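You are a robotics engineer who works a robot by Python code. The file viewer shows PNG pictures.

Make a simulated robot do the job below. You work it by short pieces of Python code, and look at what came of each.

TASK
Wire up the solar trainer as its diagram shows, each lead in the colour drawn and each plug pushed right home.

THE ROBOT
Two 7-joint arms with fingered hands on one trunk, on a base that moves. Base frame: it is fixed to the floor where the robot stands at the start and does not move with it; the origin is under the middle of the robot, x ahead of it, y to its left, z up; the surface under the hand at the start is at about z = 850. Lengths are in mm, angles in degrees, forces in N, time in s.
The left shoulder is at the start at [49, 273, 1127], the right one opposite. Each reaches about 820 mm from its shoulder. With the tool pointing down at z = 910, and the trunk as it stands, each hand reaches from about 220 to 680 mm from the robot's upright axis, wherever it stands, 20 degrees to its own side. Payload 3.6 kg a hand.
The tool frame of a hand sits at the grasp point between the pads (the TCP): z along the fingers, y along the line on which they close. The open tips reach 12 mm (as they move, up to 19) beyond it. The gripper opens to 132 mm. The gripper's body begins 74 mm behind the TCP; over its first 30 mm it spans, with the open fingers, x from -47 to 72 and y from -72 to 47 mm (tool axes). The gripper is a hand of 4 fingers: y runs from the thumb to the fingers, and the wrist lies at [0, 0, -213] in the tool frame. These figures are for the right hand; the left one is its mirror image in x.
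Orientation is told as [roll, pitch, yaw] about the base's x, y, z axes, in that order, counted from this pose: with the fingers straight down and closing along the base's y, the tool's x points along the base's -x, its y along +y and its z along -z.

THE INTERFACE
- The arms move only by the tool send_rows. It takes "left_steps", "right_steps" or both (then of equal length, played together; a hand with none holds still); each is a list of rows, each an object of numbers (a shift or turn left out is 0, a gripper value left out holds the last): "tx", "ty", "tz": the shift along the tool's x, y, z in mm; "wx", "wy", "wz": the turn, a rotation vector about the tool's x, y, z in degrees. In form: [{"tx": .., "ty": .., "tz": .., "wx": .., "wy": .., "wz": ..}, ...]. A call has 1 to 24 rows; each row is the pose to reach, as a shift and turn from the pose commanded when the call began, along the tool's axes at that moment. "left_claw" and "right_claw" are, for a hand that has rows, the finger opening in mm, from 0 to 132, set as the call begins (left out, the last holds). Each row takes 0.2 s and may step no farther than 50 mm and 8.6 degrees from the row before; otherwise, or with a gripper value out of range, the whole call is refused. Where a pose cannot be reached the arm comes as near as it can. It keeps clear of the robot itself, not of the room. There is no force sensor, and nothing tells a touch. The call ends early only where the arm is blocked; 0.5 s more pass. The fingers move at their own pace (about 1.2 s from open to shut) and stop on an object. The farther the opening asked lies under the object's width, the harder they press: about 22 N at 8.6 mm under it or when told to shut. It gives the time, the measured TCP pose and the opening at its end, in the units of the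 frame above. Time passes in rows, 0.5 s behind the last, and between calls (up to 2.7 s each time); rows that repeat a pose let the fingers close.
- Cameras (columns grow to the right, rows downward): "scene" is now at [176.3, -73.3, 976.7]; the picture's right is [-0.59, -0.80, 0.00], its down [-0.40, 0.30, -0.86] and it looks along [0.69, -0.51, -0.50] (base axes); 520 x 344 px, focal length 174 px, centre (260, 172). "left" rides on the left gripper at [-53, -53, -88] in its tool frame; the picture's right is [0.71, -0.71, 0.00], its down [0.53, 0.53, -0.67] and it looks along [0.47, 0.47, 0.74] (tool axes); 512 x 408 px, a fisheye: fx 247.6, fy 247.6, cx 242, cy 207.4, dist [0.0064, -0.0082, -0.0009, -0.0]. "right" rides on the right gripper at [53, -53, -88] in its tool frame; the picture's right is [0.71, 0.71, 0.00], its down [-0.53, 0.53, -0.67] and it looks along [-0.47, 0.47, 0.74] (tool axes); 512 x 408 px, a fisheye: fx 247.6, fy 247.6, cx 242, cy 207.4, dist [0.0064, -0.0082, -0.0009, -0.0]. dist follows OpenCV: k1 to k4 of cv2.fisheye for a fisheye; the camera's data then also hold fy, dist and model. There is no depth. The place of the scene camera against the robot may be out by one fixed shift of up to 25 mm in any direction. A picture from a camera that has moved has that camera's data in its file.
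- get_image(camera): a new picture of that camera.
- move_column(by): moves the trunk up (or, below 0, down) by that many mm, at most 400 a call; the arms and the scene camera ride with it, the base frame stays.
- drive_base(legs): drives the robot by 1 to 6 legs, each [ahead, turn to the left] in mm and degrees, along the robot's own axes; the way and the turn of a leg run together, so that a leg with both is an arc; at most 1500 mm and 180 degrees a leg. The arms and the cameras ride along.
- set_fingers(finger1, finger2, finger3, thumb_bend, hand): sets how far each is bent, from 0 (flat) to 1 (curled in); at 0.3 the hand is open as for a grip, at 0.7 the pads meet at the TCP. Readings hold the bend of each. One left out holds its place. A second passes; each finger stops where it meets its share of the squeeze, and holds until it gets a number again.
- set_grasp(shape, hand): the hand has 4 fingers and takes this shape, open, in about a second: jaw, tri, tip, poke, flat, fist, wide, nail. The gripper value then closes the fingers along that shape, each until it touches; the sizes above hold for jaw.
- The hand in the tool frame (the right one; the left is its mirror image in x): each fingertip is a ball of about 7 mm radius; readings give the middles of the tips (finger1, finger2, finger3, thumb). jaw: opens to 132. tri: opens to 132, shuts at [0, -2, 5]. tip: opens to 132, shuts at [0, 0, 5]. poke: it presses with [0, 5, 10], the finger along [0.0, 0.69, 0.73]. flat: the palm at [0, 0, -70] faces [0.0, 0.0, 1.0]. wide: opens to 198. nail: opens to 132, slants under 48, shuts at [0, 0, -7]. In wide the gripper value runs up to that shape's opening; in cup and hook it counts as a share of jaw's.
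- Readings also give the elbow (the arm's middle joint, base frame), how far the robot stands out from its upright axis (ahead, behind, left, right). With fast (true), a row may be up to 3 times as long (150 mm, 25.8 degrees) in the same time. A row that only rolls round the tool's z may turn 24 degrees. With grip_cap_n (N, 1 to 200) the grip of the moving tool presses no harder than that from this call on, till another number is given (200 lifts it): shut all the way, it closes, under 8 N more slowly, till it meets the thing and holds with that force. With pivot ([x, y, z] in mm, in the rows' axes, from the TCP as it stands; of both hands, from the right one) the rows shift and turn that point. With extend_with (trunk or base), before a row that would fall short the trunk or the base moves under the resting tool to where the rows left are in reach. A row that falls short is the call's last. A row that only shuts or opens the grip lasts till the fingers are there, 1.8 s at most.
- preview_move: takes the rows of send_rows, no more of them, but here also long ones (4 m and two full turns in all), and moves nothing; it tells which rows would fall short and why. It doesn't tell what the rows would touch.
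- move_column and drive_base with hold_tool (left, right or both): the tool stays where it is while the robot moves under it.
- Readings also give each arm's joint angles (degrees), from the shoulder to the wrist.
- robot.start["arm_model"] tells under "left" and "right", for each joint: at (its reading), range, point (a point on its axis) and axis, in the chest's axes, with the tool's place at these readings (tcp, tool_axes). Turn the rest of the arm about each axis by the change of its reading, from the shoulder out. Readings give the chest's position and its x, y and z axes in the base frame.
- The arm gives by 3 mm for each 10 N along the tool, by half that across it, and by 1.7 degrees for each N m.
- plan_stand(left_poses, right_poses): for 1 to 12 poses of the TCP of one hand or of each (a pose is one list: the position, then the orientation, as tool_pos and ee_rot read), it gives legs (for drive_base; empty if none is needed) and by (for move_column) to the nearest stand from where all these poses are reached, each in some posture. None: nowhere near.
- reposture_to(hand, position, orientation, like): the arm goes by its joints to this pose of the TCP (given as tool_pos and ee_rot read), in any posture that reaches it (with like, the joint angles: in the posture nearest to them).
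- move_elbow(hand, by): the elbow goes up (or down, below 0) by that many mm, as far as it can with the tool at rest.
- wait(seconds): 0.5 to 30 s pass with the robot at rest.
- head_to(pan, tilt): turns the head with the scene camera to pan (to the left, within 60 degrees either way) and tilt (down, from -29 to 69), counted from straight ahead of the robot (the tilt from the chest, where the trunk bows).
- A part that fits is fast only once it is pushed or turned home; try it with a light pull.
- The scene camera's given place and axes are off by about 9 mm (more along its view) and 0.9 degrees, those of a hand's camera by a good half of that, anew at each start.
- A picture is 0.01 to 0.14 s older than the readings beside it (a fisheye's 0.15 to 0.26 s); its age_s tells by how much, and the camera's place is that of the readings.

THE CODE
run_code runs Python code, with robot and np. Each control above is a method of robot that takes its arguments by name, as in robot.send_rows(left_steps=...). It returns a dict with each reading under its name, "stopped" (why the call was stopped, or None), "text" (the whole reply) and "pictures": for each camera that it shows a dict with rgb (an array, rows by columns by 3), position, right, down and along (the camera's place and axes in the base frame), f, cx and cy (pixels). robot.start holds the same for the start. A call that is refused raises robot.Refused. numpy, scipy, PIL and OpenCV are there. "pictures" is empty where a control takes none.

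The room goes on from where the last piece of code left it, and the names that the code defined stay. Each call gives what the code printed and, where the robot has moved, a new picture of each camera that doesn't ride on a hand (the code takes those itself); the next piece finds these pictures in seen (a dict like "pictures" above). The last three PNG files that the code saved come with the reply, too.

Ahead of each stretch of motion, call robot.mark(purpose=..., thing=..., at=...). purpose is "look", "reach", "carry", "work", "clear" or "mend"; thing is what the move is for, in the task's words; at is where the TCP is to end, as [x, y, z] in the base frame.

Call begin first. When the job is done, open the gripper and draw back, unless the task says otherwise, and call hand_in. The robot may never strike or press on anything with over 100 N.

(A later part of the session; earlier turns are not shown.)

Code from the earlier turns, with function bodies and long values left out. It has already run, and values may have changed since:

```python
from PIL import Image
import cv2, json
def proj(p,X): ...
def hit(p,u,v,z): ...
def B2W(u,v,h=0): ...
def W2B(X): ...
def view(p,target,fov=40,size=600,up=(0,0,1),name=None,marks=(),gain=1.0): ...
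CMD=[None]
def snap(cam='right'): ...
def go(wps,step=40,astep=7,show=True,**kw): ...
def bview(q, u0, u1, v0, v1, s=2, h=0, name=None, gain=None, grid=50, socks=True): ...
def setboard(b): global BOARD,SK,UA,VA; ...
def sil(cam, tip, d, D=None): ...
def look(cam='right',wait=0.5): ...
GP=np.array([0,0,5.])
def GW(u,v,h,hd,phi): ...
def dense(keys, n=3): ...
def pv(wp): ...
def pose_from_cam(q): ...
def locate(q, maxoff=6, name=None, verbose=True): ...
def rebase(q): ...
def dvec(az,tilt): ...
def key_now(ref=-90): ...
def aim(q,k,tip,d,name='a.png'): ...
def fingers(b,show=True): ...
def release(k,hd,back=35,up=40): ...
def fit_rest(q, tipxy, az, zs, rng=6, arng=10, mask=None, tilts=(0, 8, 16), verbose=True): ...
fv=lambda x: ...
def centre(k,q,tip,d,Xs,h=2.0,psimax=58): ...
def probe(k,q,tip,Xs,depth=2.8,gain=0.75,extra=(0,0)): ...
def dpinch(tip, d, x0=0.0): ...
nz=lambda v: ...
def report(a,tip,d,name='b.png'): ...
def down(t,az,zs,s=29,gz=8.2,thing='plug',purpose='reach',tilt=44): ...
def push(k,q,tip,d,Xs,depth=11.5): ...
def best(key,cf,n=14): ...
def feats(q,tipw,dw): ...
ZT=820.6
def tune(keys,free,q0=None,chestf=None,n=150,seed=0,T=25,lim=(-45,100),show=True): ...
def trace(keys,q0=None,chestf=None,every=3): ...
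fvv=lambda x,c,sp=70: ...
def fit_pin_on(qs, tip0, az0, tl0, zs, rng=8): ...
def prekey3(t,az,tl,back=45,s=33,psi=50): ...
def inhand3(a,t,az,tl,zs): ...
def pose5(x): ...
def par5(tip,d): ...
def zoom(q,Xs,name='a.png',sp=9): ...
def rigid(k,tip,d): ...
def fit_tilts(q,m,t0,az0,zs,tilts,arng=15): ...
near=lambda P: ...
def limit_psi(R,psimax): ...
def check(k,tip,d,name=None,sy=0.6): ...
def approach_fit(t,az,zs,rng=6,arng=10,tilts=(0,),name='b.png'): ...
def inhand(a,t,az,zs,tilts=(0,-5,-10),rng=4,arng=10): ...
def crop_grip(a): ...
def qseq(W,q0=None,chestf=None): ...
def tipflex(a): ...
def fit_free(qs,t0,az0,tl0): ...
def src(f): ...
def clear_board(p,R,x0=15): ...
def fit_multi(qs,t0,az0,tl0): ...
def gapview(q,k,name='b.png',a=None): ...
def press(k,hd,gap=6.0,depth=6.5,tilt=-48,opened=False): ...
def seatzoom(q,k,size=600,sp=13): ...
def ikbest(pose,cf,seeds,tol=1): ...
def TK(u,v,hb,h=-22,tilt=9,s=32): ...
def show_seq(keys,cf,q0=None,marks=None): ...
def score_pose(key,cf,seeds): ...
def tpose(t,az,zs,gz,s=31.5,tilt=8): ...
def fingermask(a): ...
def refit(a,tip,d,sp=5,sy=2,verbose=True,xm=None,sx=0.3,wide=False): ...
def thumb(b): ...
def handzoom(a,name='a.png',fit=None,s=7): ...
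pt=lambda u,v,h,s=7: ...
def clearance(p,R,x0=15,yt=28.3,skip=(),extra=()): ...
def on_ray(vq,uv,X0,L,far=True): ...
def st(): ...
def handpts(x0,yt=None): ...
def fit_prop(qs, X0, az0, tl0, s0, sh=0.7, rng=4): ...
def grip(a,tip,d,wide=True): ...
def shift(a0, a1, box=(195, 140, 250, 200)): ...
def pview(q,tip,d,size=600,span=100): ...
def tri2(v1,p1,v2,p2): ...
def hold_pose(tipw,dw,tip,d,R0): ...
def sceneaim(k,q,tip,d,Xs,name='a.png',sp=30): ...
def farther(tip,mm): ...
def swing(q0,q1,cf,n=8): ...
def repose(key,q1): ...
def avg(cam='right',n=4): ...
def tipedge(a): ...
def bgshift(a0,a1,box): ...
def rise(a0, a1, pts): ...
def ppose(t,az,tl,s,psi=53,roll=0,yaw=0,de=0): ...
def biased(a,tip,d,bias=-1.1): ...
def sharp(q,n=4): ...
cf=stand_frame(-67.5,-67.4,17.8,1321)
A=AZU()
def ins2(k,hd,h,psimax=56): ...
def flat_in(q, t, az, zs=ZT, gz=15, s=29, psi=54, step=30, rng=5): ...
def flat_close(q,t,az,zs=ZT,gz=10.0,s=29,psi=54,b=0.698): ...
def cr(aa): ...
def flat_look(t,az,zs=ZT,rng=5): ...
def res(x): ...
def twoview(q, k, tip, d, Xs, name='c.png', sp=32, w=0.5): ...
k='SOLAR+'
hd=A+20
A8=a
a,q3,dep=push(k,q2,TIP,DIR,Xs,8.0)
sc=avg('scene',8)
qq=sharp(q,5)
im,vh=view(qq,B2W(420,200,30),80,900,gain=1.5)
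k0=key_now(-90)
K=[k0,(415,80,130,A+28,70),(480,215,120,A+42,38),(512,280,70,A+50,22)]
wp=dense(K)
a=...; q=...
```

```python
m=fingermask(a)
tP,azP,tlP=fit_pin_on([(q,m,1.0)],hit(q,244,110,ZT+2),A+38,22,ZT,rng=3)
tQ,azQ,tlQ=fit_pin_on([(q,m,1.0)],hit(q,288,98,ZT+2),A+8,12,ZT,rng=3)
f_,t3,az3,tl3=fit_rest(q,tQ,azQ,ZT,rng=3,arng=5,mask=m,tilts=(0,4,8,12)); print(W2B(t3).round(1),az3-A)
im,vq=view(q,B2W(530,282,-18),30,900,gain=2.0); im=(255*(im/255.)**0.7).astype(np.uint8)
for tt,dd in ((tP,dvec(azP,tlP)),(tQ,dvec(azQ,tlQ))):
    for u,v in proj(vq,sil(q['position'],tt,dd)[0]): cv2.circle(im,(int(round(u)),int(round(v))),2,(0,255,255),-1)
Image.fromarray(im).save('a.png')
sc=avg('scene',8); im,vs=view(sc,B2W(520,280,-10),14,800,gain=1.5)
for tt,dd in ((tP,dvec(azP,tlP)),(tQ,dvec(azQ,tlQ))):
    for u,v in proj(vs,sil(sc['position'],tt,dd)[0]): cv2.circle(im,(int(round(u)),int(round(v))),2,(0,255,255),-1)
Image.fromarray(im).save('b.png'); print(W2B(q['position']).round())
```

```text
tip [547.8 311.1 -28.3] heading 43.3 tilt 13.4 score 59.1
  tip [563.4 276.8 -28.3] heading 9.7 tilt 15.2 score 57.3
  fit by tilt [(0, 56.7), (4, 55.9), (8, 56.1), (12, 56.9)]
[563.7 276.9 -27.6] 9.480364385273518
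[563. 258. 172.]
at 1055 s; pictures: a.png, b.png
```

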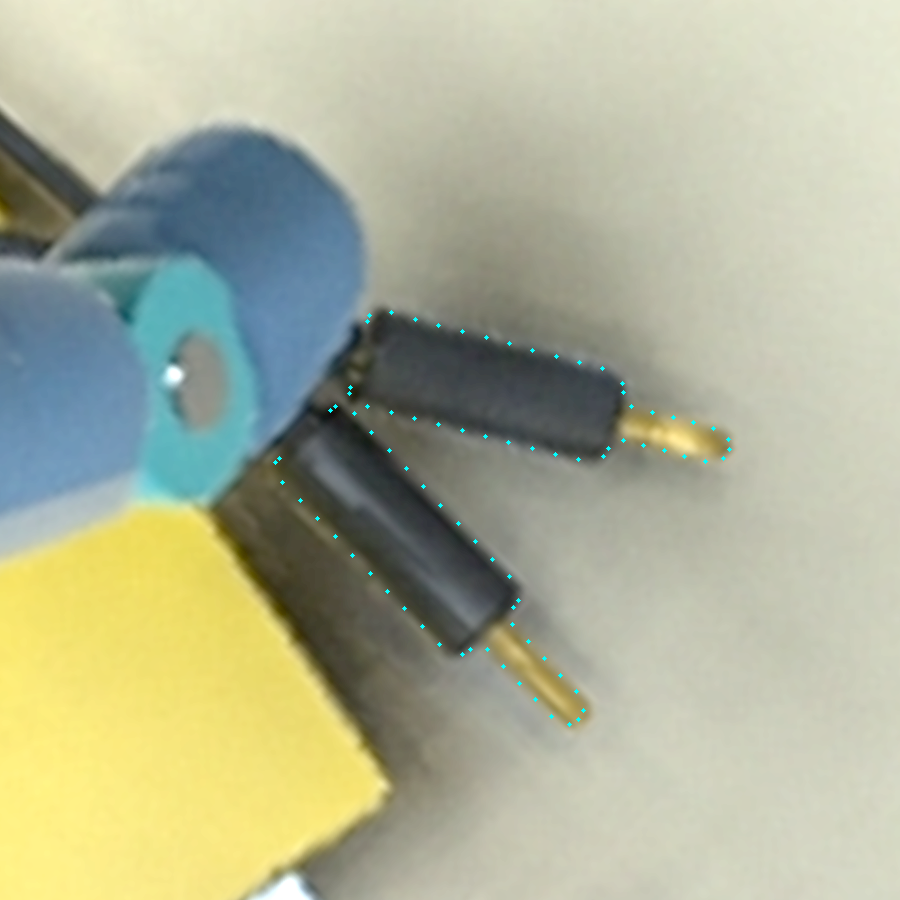

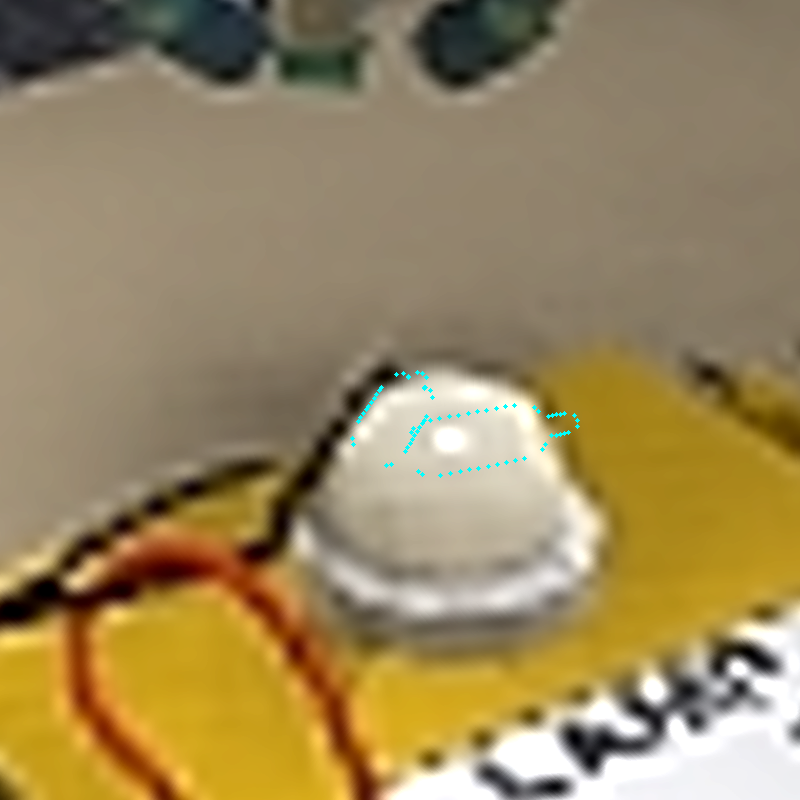

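```python
B1=q; m1=m; rebase(q); t,az,tl=tP,azP,16
fingers(0.655)
p_,R_=ppose(t,az,tl,24,psi=52,de=17); print(clearance(p_,R_,x0=16))
go([(p_+[0,0,25],R_),(p_,R_)],step=22,show=False); a=look(); q=locate(sharp(a)); m=fingermask(a); B2=q
t,az,tl=fit_pin_on([(q,m,1.0),(B1,m1,1.0)],t,az,tl,ZT,rng=2); t4,az4,tl4=fit_free([(q,m,1.0),(B1,m1,1.0)],t,az,tl)
tQ,azQ,tlQ=fit_pin_on([(q,m,1.0),(B1,m1,1.0)],tQ,azQ,tlQ,ZT,rng=2)
def showp(q,plugs,c,fov=45,name='a.png',size=800):
    im,vq=view(q,c,fov,size,gain=2.0); im=(255*(im/255.)**0.7).astype(np.uint8)
    for tt,aa,ll in plugs:
        for u,v in proj(vq,sil(q['position'],tt,dvec(aa,ll))[0]): cv2.circle(im,(int(round(u)),int(round(v))),2,(0,255,255),-1)
    Image.fromarray(im).save(name)
showp(q,[(t,az,tl),(tQ,azQ,tlQ)],B2W(525,280,-15))
```

```text
tips [14.7, -0.1, 4.7] [-15.0, 0.7, 4.9]
[('board', (7.4, 'f2')), ('table', (17.1, 'f1')), ('lamp', (18.1, 'f2'))]
located by 1 sockets: shift [ 0.5 -0.2 -0.9] rot [ 0.04 -0.05 -0.02] rms 0.03
  tip [547.7 311.4 -28.3] heading 43.9 tilt 14.7 score 95.6
  two-view: tip [547.7 311.4 -28.4] heading 44.0 tilt 14.7 axis over table at s=32 9.6 score 95.6
  tip [563.6 277.1 -28.3] heading 10.0 tilt 13.5 score 88.2
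at 1059 s; pictures: scene, a.png
```

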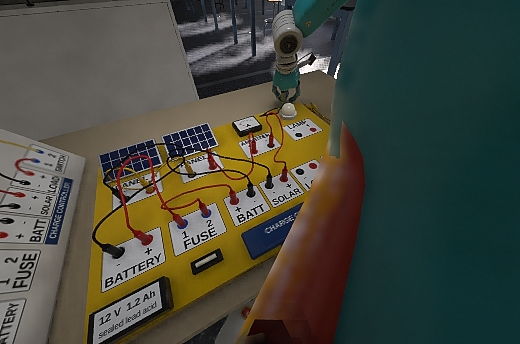

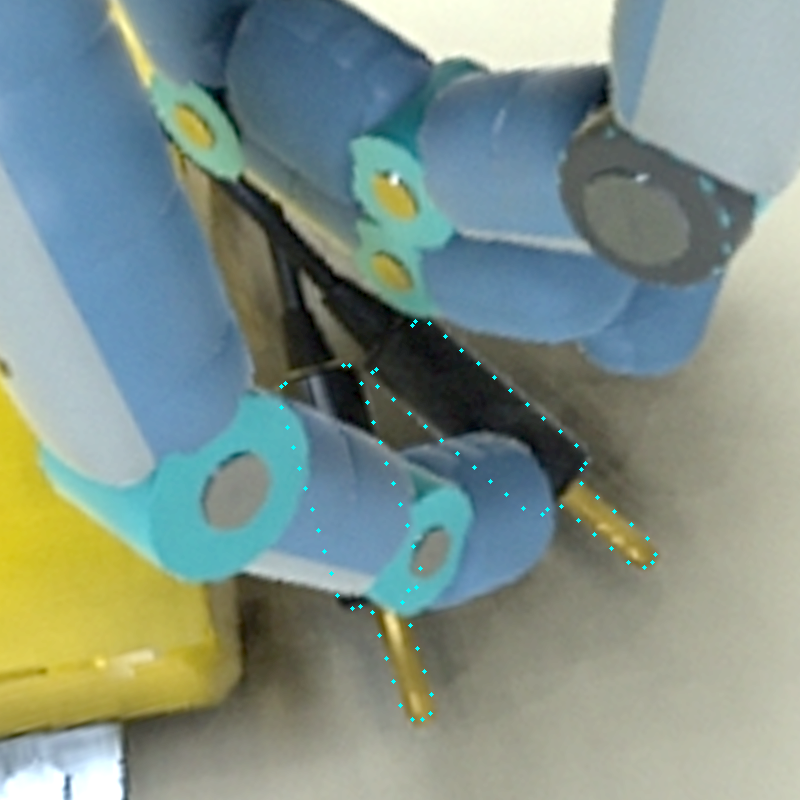

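```python
def distplug(c,t_,d_):
    v=c-t_; s=np.clip(-v@d_,16,46); return np.linalg.norm(v+s*d_)
dQ=dvec(azQ,tlQ)
for s in (25,28,31):
    for psi in (58,62,66,70):
        for yaw in (-8,0,8):
            p_,R_=ppose(t,az,tl,s,psi=psi,yaw=yaw,de=0.8); c=dict(clearance(p_,R_,x0=15)); 
            f1=p_+R_@[17,0,4]; f1c=p_+R_@[12.7,0,4]
            print(s,psi,yaw,'G',round((p_+R_@GP)[2]-ZT,1),'board',c.get('board'),'Q open/shut',round(distplug(f1,tQ,dQ),1),round(distplug(f1c,tQ,dQ),1),'hd',round(np.degrees(np.arctan2(R_[0,0],-R_[1,0]))-A,1))
```

```text
25 58 -8 G 8.7 board (1.9, 'f1') Q open/shut 8.4 11.9 hd 36.2
25 58 0 G 8.7 board (-1.1, 'f2') Q open/shut 9.4 12.7 hd 43.9
25 58 8 G 8.7 board (-5.6, 'f2') Q open/shut 10.6 13.6 hd 51.7
25 62 -8 G 8.7 board (3.1, 'f1') Q open/shut 8.4 12.0 hd 36.2
25 62 0 G 8.7 board (0.6, 'f2') Q open/shut 9.4 12.7 hd 43.9
25 62 8 G 8.7 board (-3.5, 'f2') Q open/shut 10.7 13.7 hd 51.7
25 66 -8 G 8.7 board (4.2, 'f1') Q open/shut 8.5 12.0 hd 36.2
25 66 0 G 8.7 board (3.0, 'f2') Q open/shut 9.5 12.8 hd 43.9
25 66 8 G 8.7 board (-0.6, 'f2') Q open/shut 10.7 13.7 hd 51.7
25 70 -8 G 8.7 board (5.3, 'f1') Q open/shut 8.5 12.0 hd 36.2
25 70 0 G 8.7 board (5.7, 'f2') Q open/shut 9.5 12.8 hd 43.9
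25 70 8 G 8.7 board (2.5, 'f2') Q open/shut 10.8 13.8 hd 51.7
28 58 -8 G 9.4 board (0.6, 'f1') Q open/shut 7.0 10.4 hd 36.2
28 58 0 G 9.4 board (-3.0, 'f2') Q open/shut 7.9 11.1 hd 43.9
28 58 8 G 9.4 board (-7.4, 'f2') Q open/shut 9.1 12.1 hd 51.7
28 62 -8 G 9.4 board (1.7, 'f1') Q open/shut 7.0 10.4 hd 36.2
28 62 0 G 9.4 board (-0.9, 'f2') Q open/shut 8.0 11.2 hd 43.9
28 62 8 G 9.4 board (-4.5, 'f2') Q open/shut 9.2 12.1 hd 51.7
28 66 -8 G 9.4 board (2.8, 'f1') Q open/shut 7.1 10.5 hd 36.2
28 66 0 G 9.4 board (1.8, 'f2') Q open/shut 8.0 11.2 hd 43.9
28 66 8 G 9.4 board (-1.3, 'f2') Q open/shut 9.2 12.2 hd 51.7
28 70 -8 G 9.4 board (3.8, 'f1') Q open/shut 7.1 10.5 hd 36.2
28 70 0 G 9.4 board (4.7, 'f2') Q open/shut 8.1 11.3 hd 43.9
28 70 8 G 9.4 board (1.8, 'f2') Q open/shut 9.3 12.2 hd 51.7
31 58 -8 G 10.2 board (-0.4, 'f1') Q open/shut 5.7 8.9 hd 36.2
31 58 0 G 10.2 board (-4.7, 'f2') Q open/shut 6.6 9.6 hd 43.9
31 58 8 G 10.2 board (-8.1, 'f2') Q open/shut 7.7 10.5 hd 51.7
31 62 -8 G 10.2 board (0.7, 'f1') Q open/shut 5.8 8.9 hd 36.2
31 62 0 G 10.2 board (-2.1, 'f2') Q open/shut 6.6 9.7 hd 43.9
31 62 8 G 10.2 board (-4.8, 'f2') Q open/shut 7.7 10.6 hd 51.7
31 66 -8 G 10.2 board (1.7, 'f1') Q open/shut 5.8 9.0 hd 36.2
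31 66 0 G 10.2 board (0.8, 'f2') Q open/shut 6.7 9.7 hd 43.9
31 66 8 G 10.2 board (-1.6, 'f2') Q open/shut 7.8 10.6 hd 51.7
31 70 -8 G 10.2 board (2.6, 'f1') Q open/shut 5.9 9.0 hd 36.2
31 70 0 G 10.2 board (3.5, 'f1') Q open/shut 6.7 9.8 hd 43.9
31 70 8 G 10.2 board (1.6, 'f2') Q open/shut 7.8 10.7 hd 51.7
at 1059 s; pictures: none, as the robot has not moved
```

```python
rebase(q); PS=64; YW=-4
p1,R_=ppose(t,az,tl,20,psi=PS,yaw=YW,de=6); p2,_=ppose(t,az,tl,26.5,psi=PS,yaw=YW,de=0.9); sh=-2.0*R_[:,0]
print(clearance(p2+sh,R_,x0=15))
go([(p1+sh,R_),(p2+sh,R_)],step=6,astep=5,show=False); a=look(); q=locate(sharp(a)); m=fingermask(a); B3=q
t,az,tl=fit_pin_on([(q,m,1.0),(B2,fingermask(B2),0.3)],t,az,tl,ZT,rng=2)
pos,R=pose_from_cam(q); T1,D1=R.T@(t-pos),R.T@dvec(az,tl); print(par5(T1,D1).round(1),'G',round((pos+R@GP)[2]-ZT,1),'give',(pos-CMD[0][0]).round(1)); report(a,T1,D1)
```

```text
[('table', (1.3, 'f3')), ('board', (4.7, 'f2')), ('lamp', (24.8, 'f2'))]
located by 1 sockets: shift [ 0.9  0.5 -0.5] rot [ 0.01 -0.06  0.03] rms 0.03
  tip [547.  312.2 -28.2] heading 41.1 tilt 11.7 score 49.2
[25.7  1.9  0.3 66.9 -1.1] G 8.8 give [ 0.8 -0.2 -0.3]
  along 25.7 offset x 0.3 dpinch 2.4 psi 67.0 tips [14.7, -0.1, 4.7] [-15.0, 0.7, 4.9] half 14.85
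at 1061 s; pictures: scene, b.png
```

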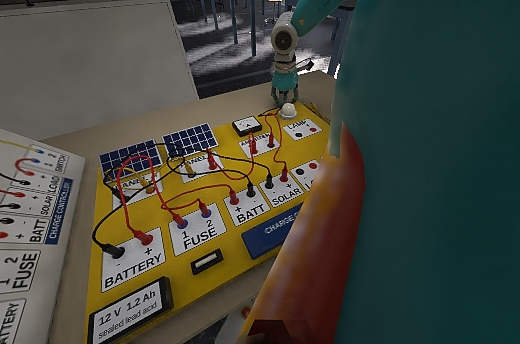

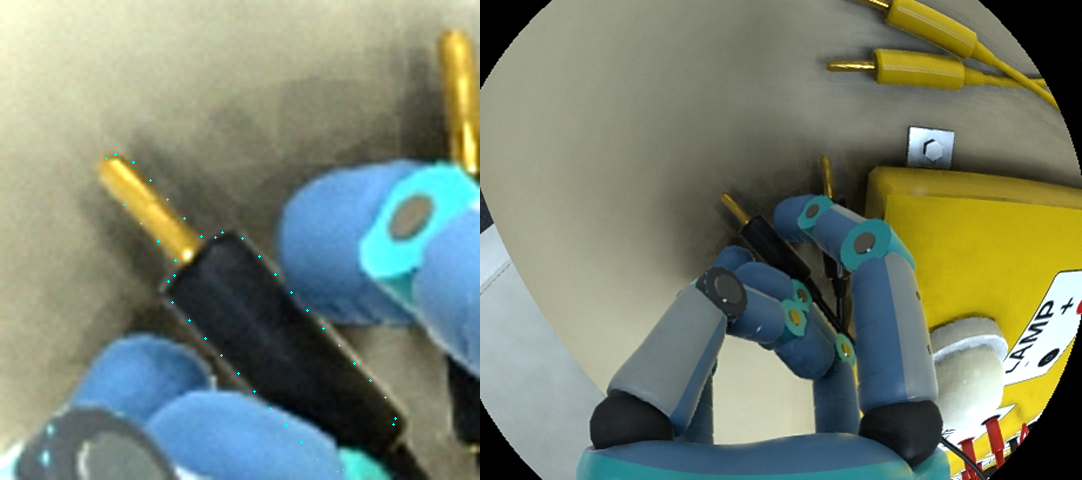

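```python
fingers(0.686); a=avg('right',3); print(tipedge(a)); TIP,DIR=grip(a,T1,D1); A7=a
Image.fromarray(np.hstack([cr(A8),cr(B3),cr(a)])).save('a.png')
```

```text
tips [10.0, -0.2, 6.2] [-11.7, 0.1, 5.8]
(245, 314)
  refit along,delta,x,psi,yaw [25.7  0.7 -0.9 67.3 -0.7] tip [ -1.3 -23.5  15.6] score 31.9
  along 25.7 offset x -0.9 dpinch -1.0 psi 67.0 tips [10.0, -0.2, 6.2] [-11.7, 0.1, 5.8] half 10.85
at 1062 s; pictures: scene, b.png, a.png
```

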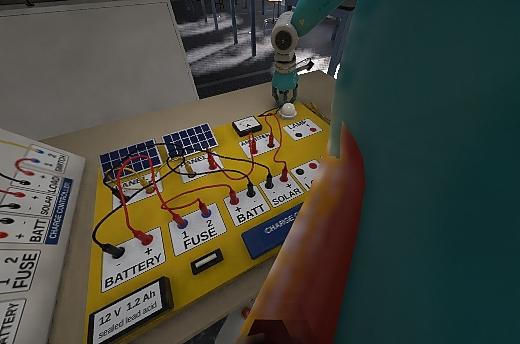

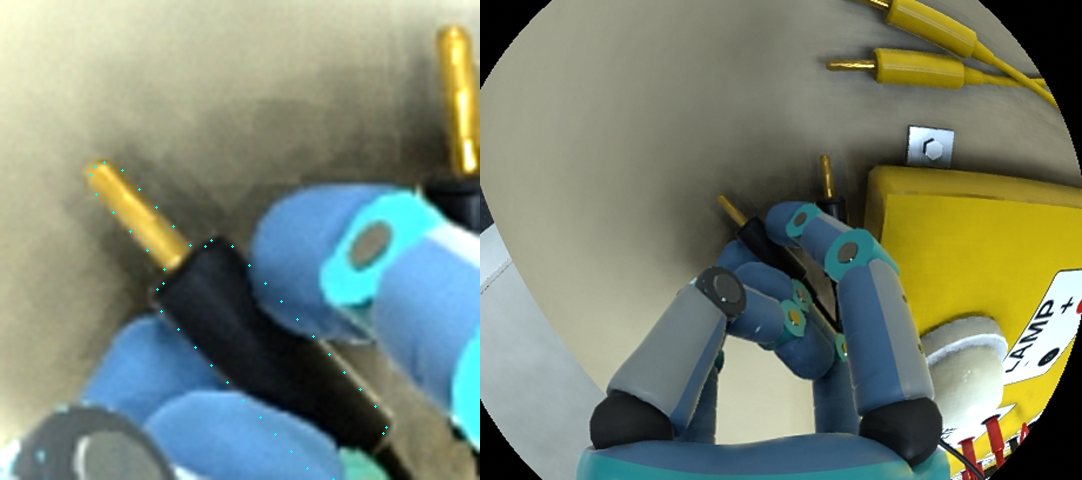

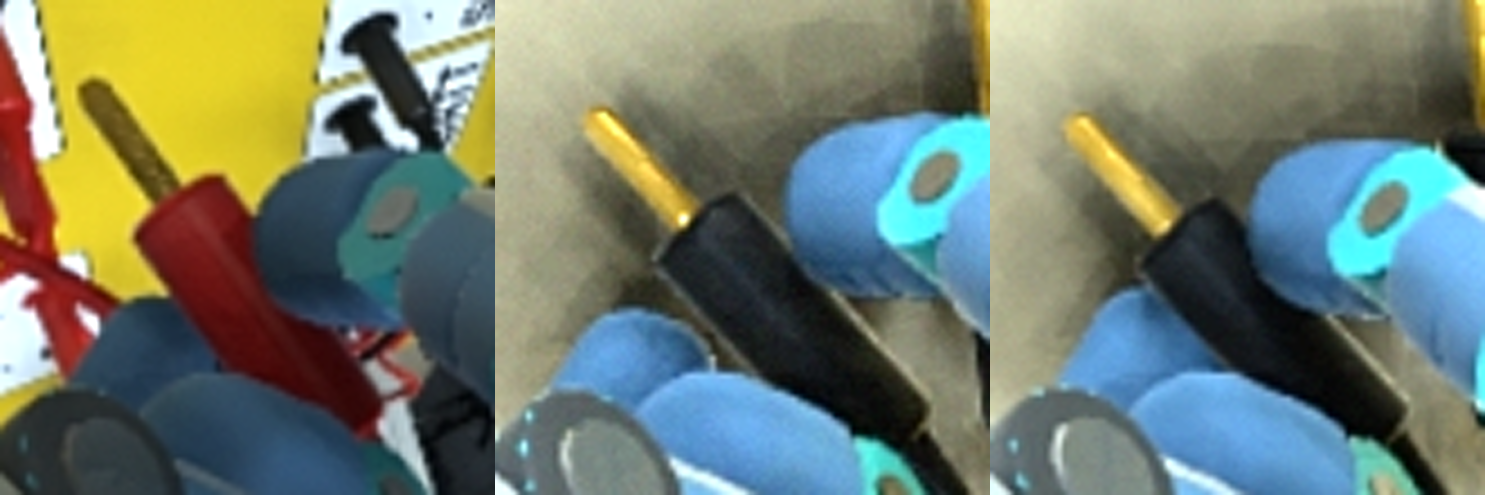

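```python
k='LOAD-'; hd=A+18
for hb in (10,18,26,34): print(hb,clearance(*ins2(k,A+hb,-7,55),x0=11))
rebase(locate(a,verbose=False)); k0=key_now(-60); print(np.round(k0))
robot.mark(purpose="carry",thing="black plug to LOAD-",at=list(ins2(k,hd,0)[0].round()))
go(dense([k0,(k0[0],k0[1]+1,k0[2]+25,k0[3],k0[4]+1),(522,280,55,k0[3]-2,44)]),step=12,astep=4,show=False); a=avg('right',2); print(tipedge(a),shift(A7,a)); T1,D1=grip(a,TIP,DIR); A8=a
sc=avg('scene',6); im,vq=view(sc,B2W(460,220,20),34,1000,gain=1.5); Image.fromarray(im).save('a.png')
```

```text
10 [('board', (6.8, 'camera')), ('dusk', (13.4, 'camera')), ('SOLAR+', (25.5, 'f3'))]
18 [('board', (6.8, 'camera')), ('SOLAR+', (24.1, 'f3')), ('dusk', (28.2, 'camera'))]
26 [('board', (6.8, 'camera')), ('SOLAR+', (22.9, 'f3')), ('table', (36.7, 'camera'))]
34 [('board', (6.8, 'camera')), ('SOLAR+', (21.8, 'f3')), ('table', (36.7, 'camera'))]
[528. 296. -21. -64.  34.]
(244, 316) [0.16 0.12]
  refit along,delta,x,psi,yaw [26.2 -1.  -0.  65.9 -1.4] tip [ -0.7 -24.3  14.7] score 51.7
  along 26.2 offset x -0.0 dpinch -1.1 psi 66.0 tips [11.5, 0.4, 6.1] [-11.7, 0.1, 5.8] half 11.6
at 1064 s; pictures: scene, b.png, a.png
```

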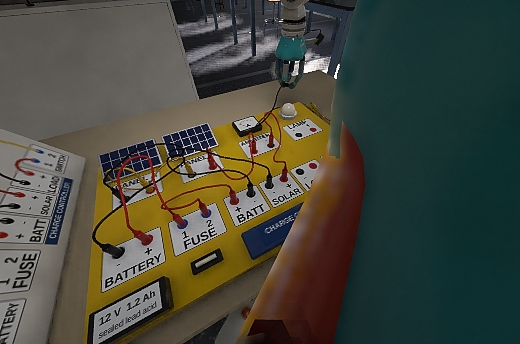

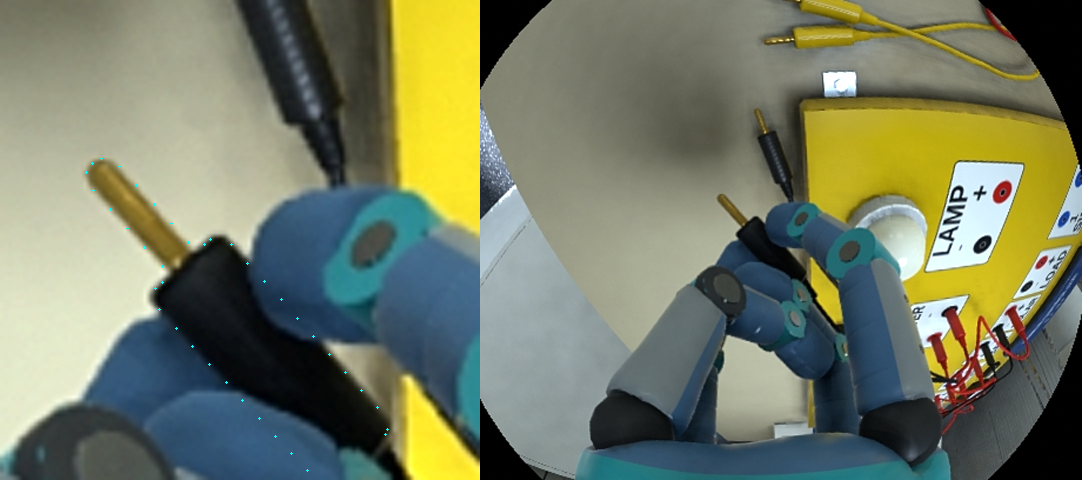

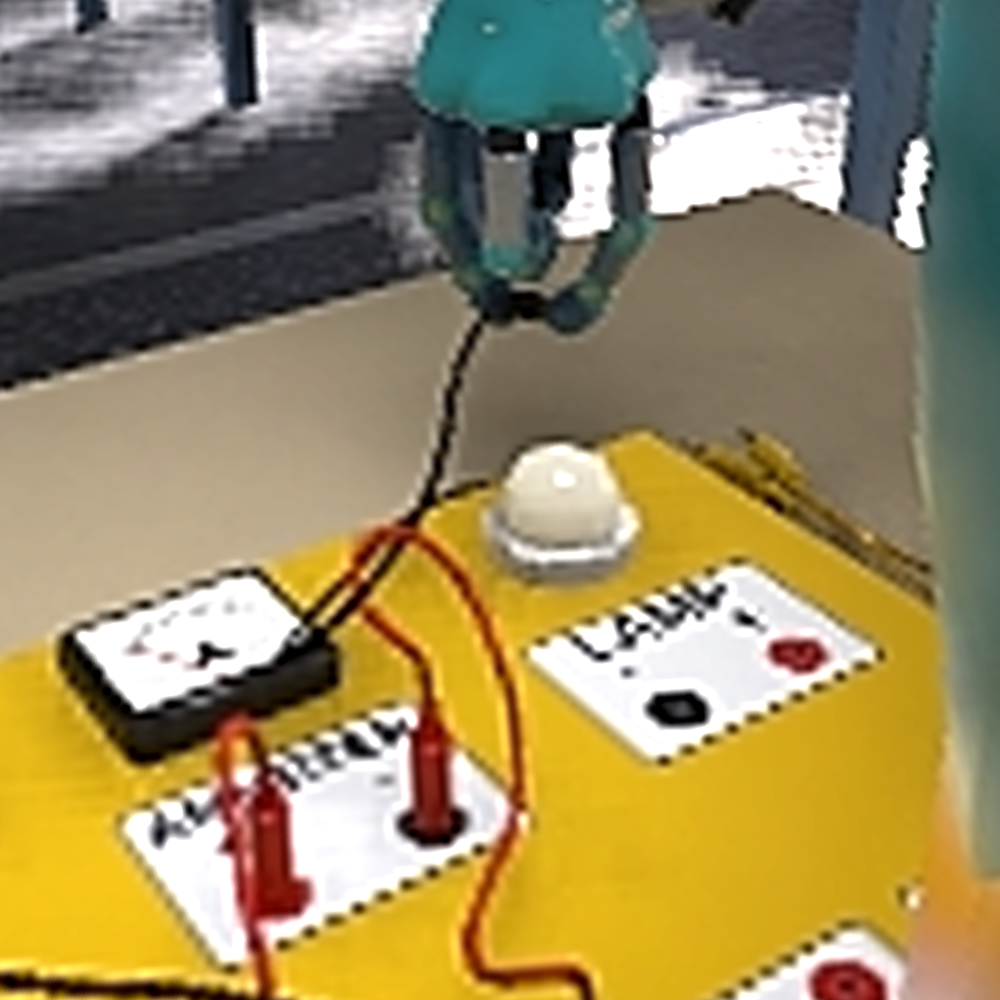

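```python
TIP,DIR=(TIP+T1)/2,(DIR+D1)/np.linalg.norm(DIR+D1); k0=key_now(-60)
K=[k0,(520,215,105,A+34,58),(485,110,110,A+26,78),(415,25,78,A+20,94),(381,2,54,hd,99)]
wp=dense(K)+[ins2(k,hd,14,55)]
print(min((clearance(p_,R_,x0=11)[0] for p_,R_ in wp),key=lambda t:t[1][0]))
if pv(wp):
    go(wp,step=22,astep=5); a=look(); print(tipedge(a)); q=locate(sharp(a)); T1,D1=grip(a,TIP,DIR,wide=False); Xs=aim(q,k,T1,D1,'a.png'); T2,D2=twoview(q,k,T1,D1,Xs)
```

```text
('SOLAR+', (23.5, 'f3'))
  preview 11 rows: every row is in reach
t 1068.3 stop None pos [199.1, -343.6, 891.8] [54.8, 0.9, 3.0] q [-7.5, 85.8, -60.9, 109.2, -9.4, 30.8, 32.5] elb [131.8, -628.8, 1269.9] chest [-62.5, -67.5, 1318.2] [-67.5, -67.4, 17.8]
  meas-cmd [-0.3  1.  -0.9] [-0.2 -0.1 -0.4]
(242, 319)
located by 2 sockets: shift [-0.5 -0.4 -1. ] rot [ 0.07  0.01 -0.  ] rms 0.07
  refit along,delta,x,psi,yaw [26.2 -0.6  0.1 64.6  0.2] tip [  0.2 -23.9  15.7] score 48.0
  along 26.2 offset x 0.1 dpinch -0.5 psi 65.0 tips [11.5, 0.4, 6.1] [-11.7, 0.1, 5.8] half 11.6
pin - hole [-2.15  1.59 12.11] lean [-0.6 -9.7]
  scene shifted [-2.4  0.3  0. ]
  two views [26.6  0.3 -0.6 59.9 -1.7] pin-hole [-0.7  4.7 11.2] lean [ 1.1 -5. ]
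at 1071 s; pictures: scene, b.png, a.png, c.png
```

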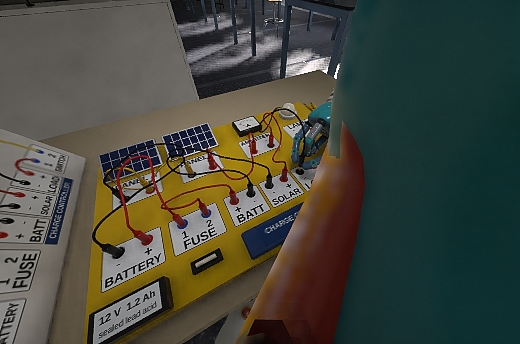

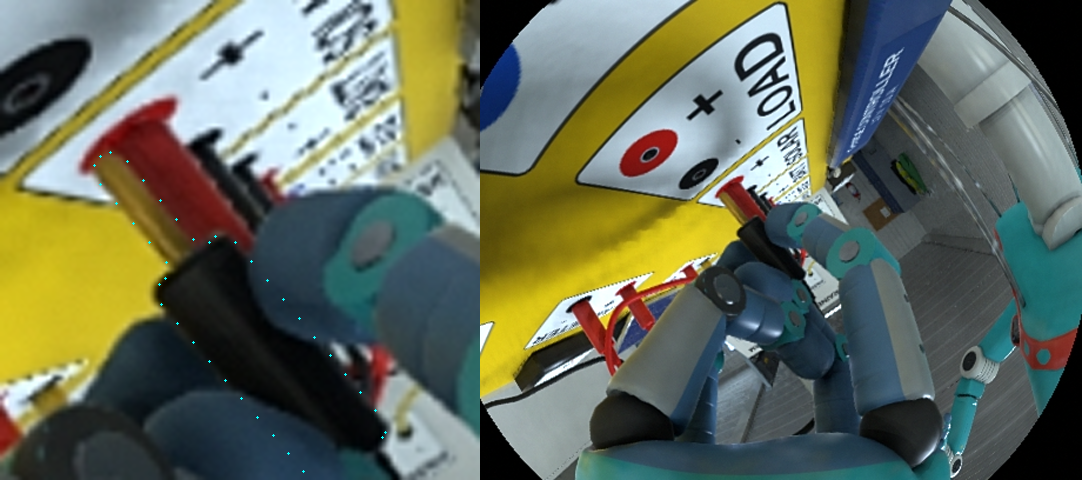

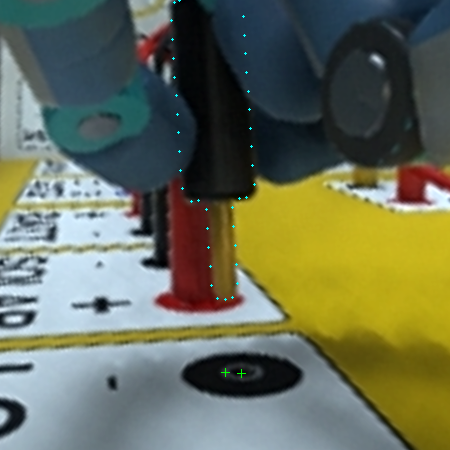

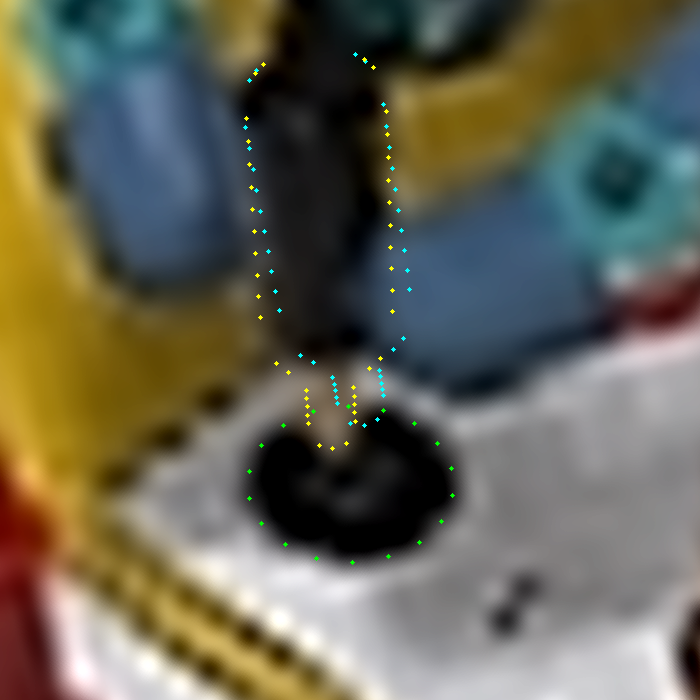

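```python
TIP=0.85*T2+0.15*T1; DIR=0.85*D2+0.15*D1; DIR/=np.linalg.norm(DIR)
centre(k,q,TIP,DIR,Xs,2.7,psimax=55)
a=look(); q=locate(sharp(a)); Xs=aim(q,k,TIP,DIR,'b.png'); T2,D2=twoview(q,k,TIP,DIR,Xs,'a.png'); print(W2B(q['position']).round(1))
```

```text
located by 2 sockets: shift [-0.4 -0.9 -2.3] rot [ 0.02 -0.04  0.01] rms 0.03
pin - hole [0.21 0.47 3.01] lean [ 0.4 -5.4]
  scene shifted [-2.6  0.1  0. ]
  two views [26.4  0.9 -0.4 60.7 -2.2] pin-hole [0.5 1.1 3.1] lean [ 1.2 -5.5]
[490.1 -21.9  35.8]
at 1073 s; pictures: scene, b.png, a.png
```

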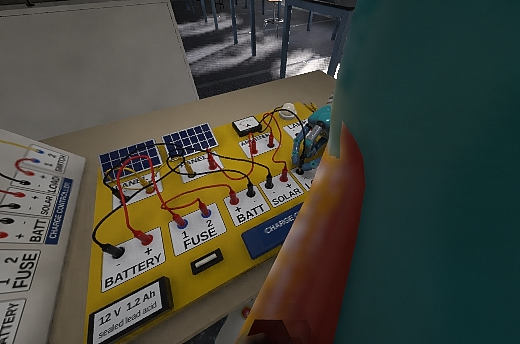

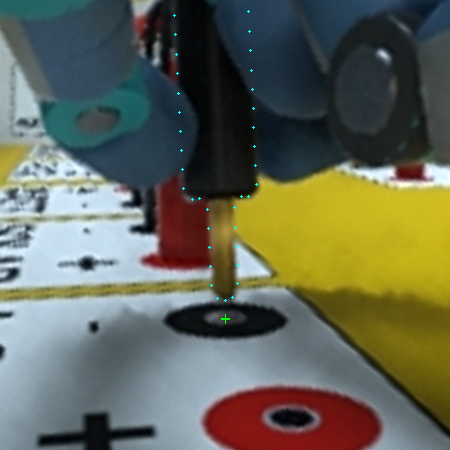

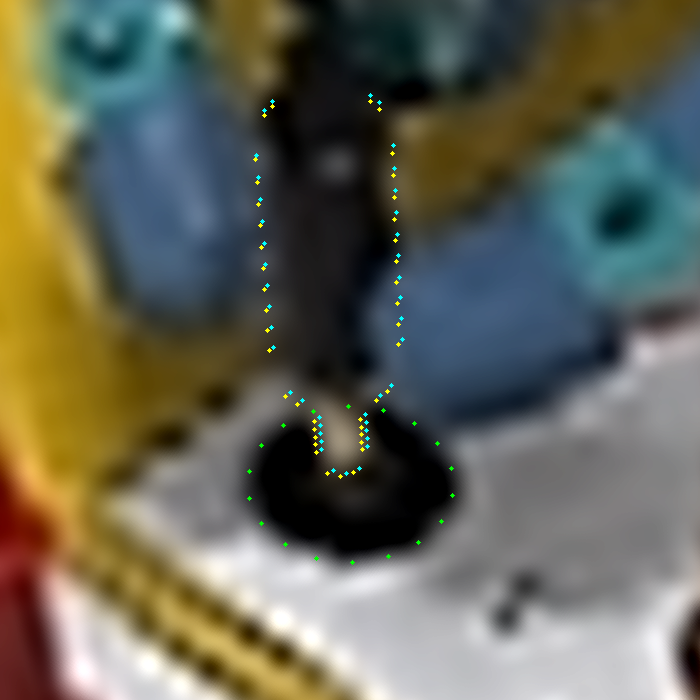

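```python
TIP=(TIP+T2)/2; DIR=(DIR+D2)/np.linalg.norm(DIR+D2); d=DIR; a,q2=probe(k,q,TIP,Xs,depth=3,gain=0.7)
```

```text
located by 2 sockets: shift [ 0.4 -0.2 -0.9] rot [-0.05 -0.07  0.01] rms 0.1
  pin - hole if rigid [ 0.3 -0.  -2.4] tips [11.5, 0.4, 6.1] [-11.7, 0.1, 5.8]
at 1075 s; pictures: scene, b.png
```

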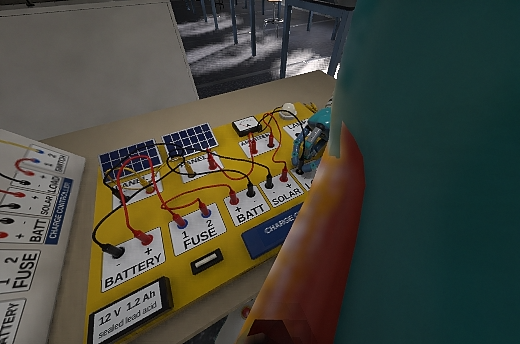

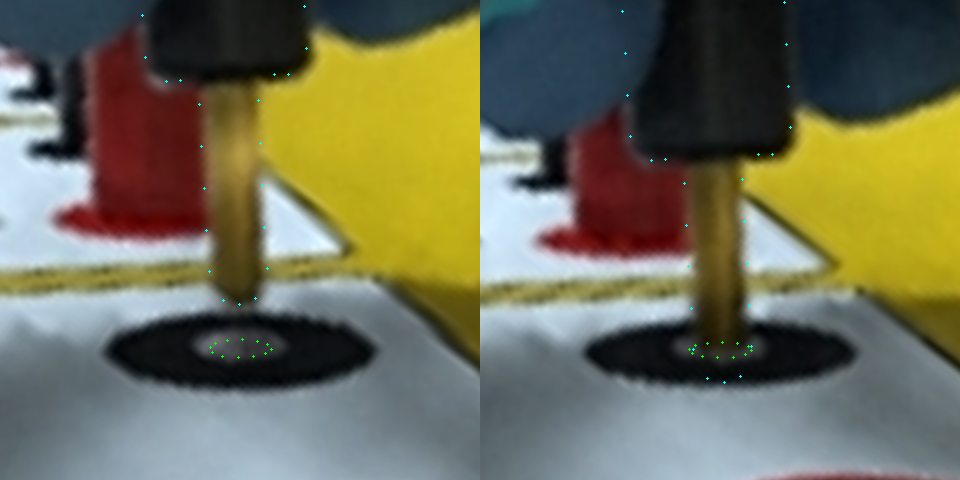

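```python
a,q3,dep=push(k,q2,TIP,DIR,Xs,8.0); gapview(q3,k,'a.png',a=a)
```

```text
straighten by [ 0.1 -2.1  0. ]
located by 3 sockets: shift [-1.2  0.5 -0. ] rot [-0.    0.04  0.01] rms 0.04
  depth if rigid 7.1 tips [11.5, 0.4, 6.1] [-11.7, 0.1, 5.8] camera [492. -21.  25.]
at 1076 s; pictures: scene, b.png, a.png
```

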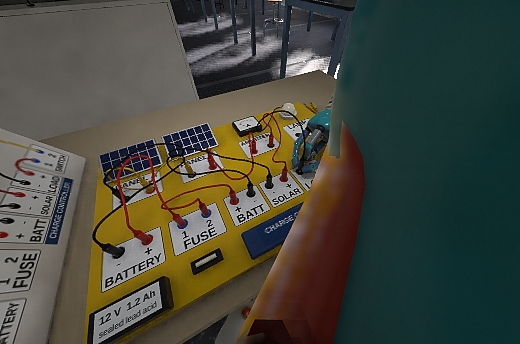

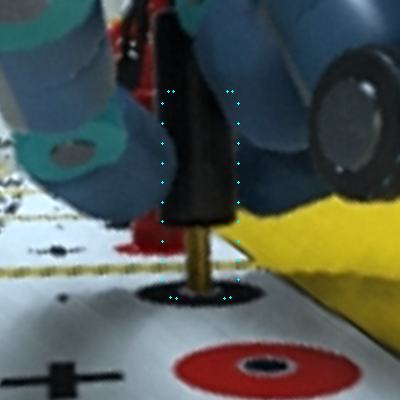

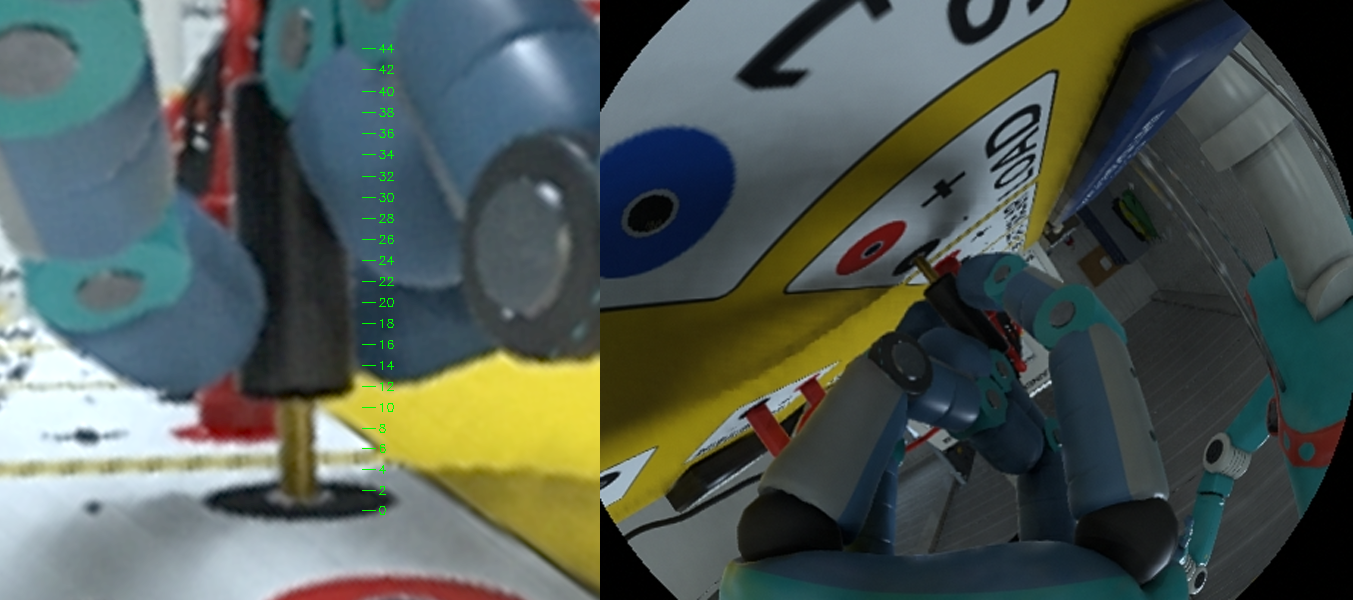

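```python
rebase(q3); q=press(k,hd,10.8)
```

```text
tips [5.0, 0.1, 5.1] [-6.2, -0.3, 3.3]
located by 2 sockets: shift [-0.2  1.  -1.1] rot [ 0.06 -0.03 -0.  ] rms 0.08
  give [1.2 0.8 5.7] tips [7.7, -0.3, 4.6] [-1.3, 0.2, 2.2]
at 1082 s; pictures: scene, b.png
```

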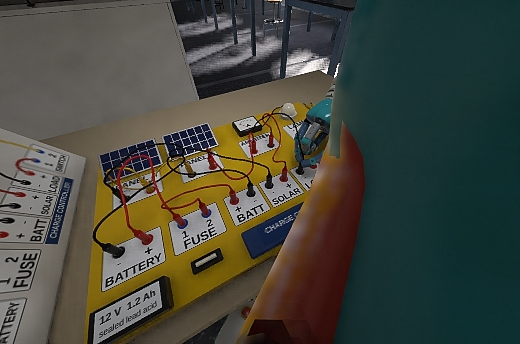

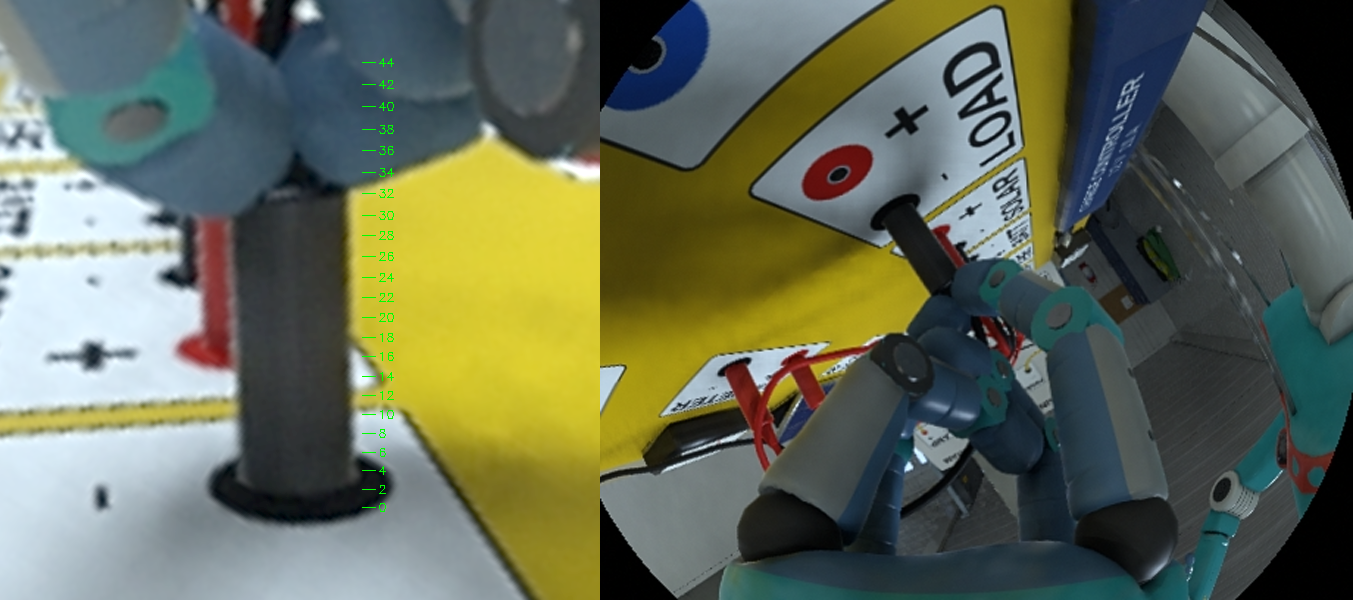

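```python
q=release(k,hd,back=35,up=50); gapview(q,k,'b.png',a=snap('right'))
sc=avg('scene',8); im,vq=view(sc,B2W(450,180,10),40,1100,gain=1.5); Image.fromarray(im).save('a.png')
```

```text
located by 3 sockets: shift [ 0.   0.2 -1. ] rot [0.03 0.06 0.04] rms 0.06
at 1090 s; pictures: scene, b.png, a.png
```

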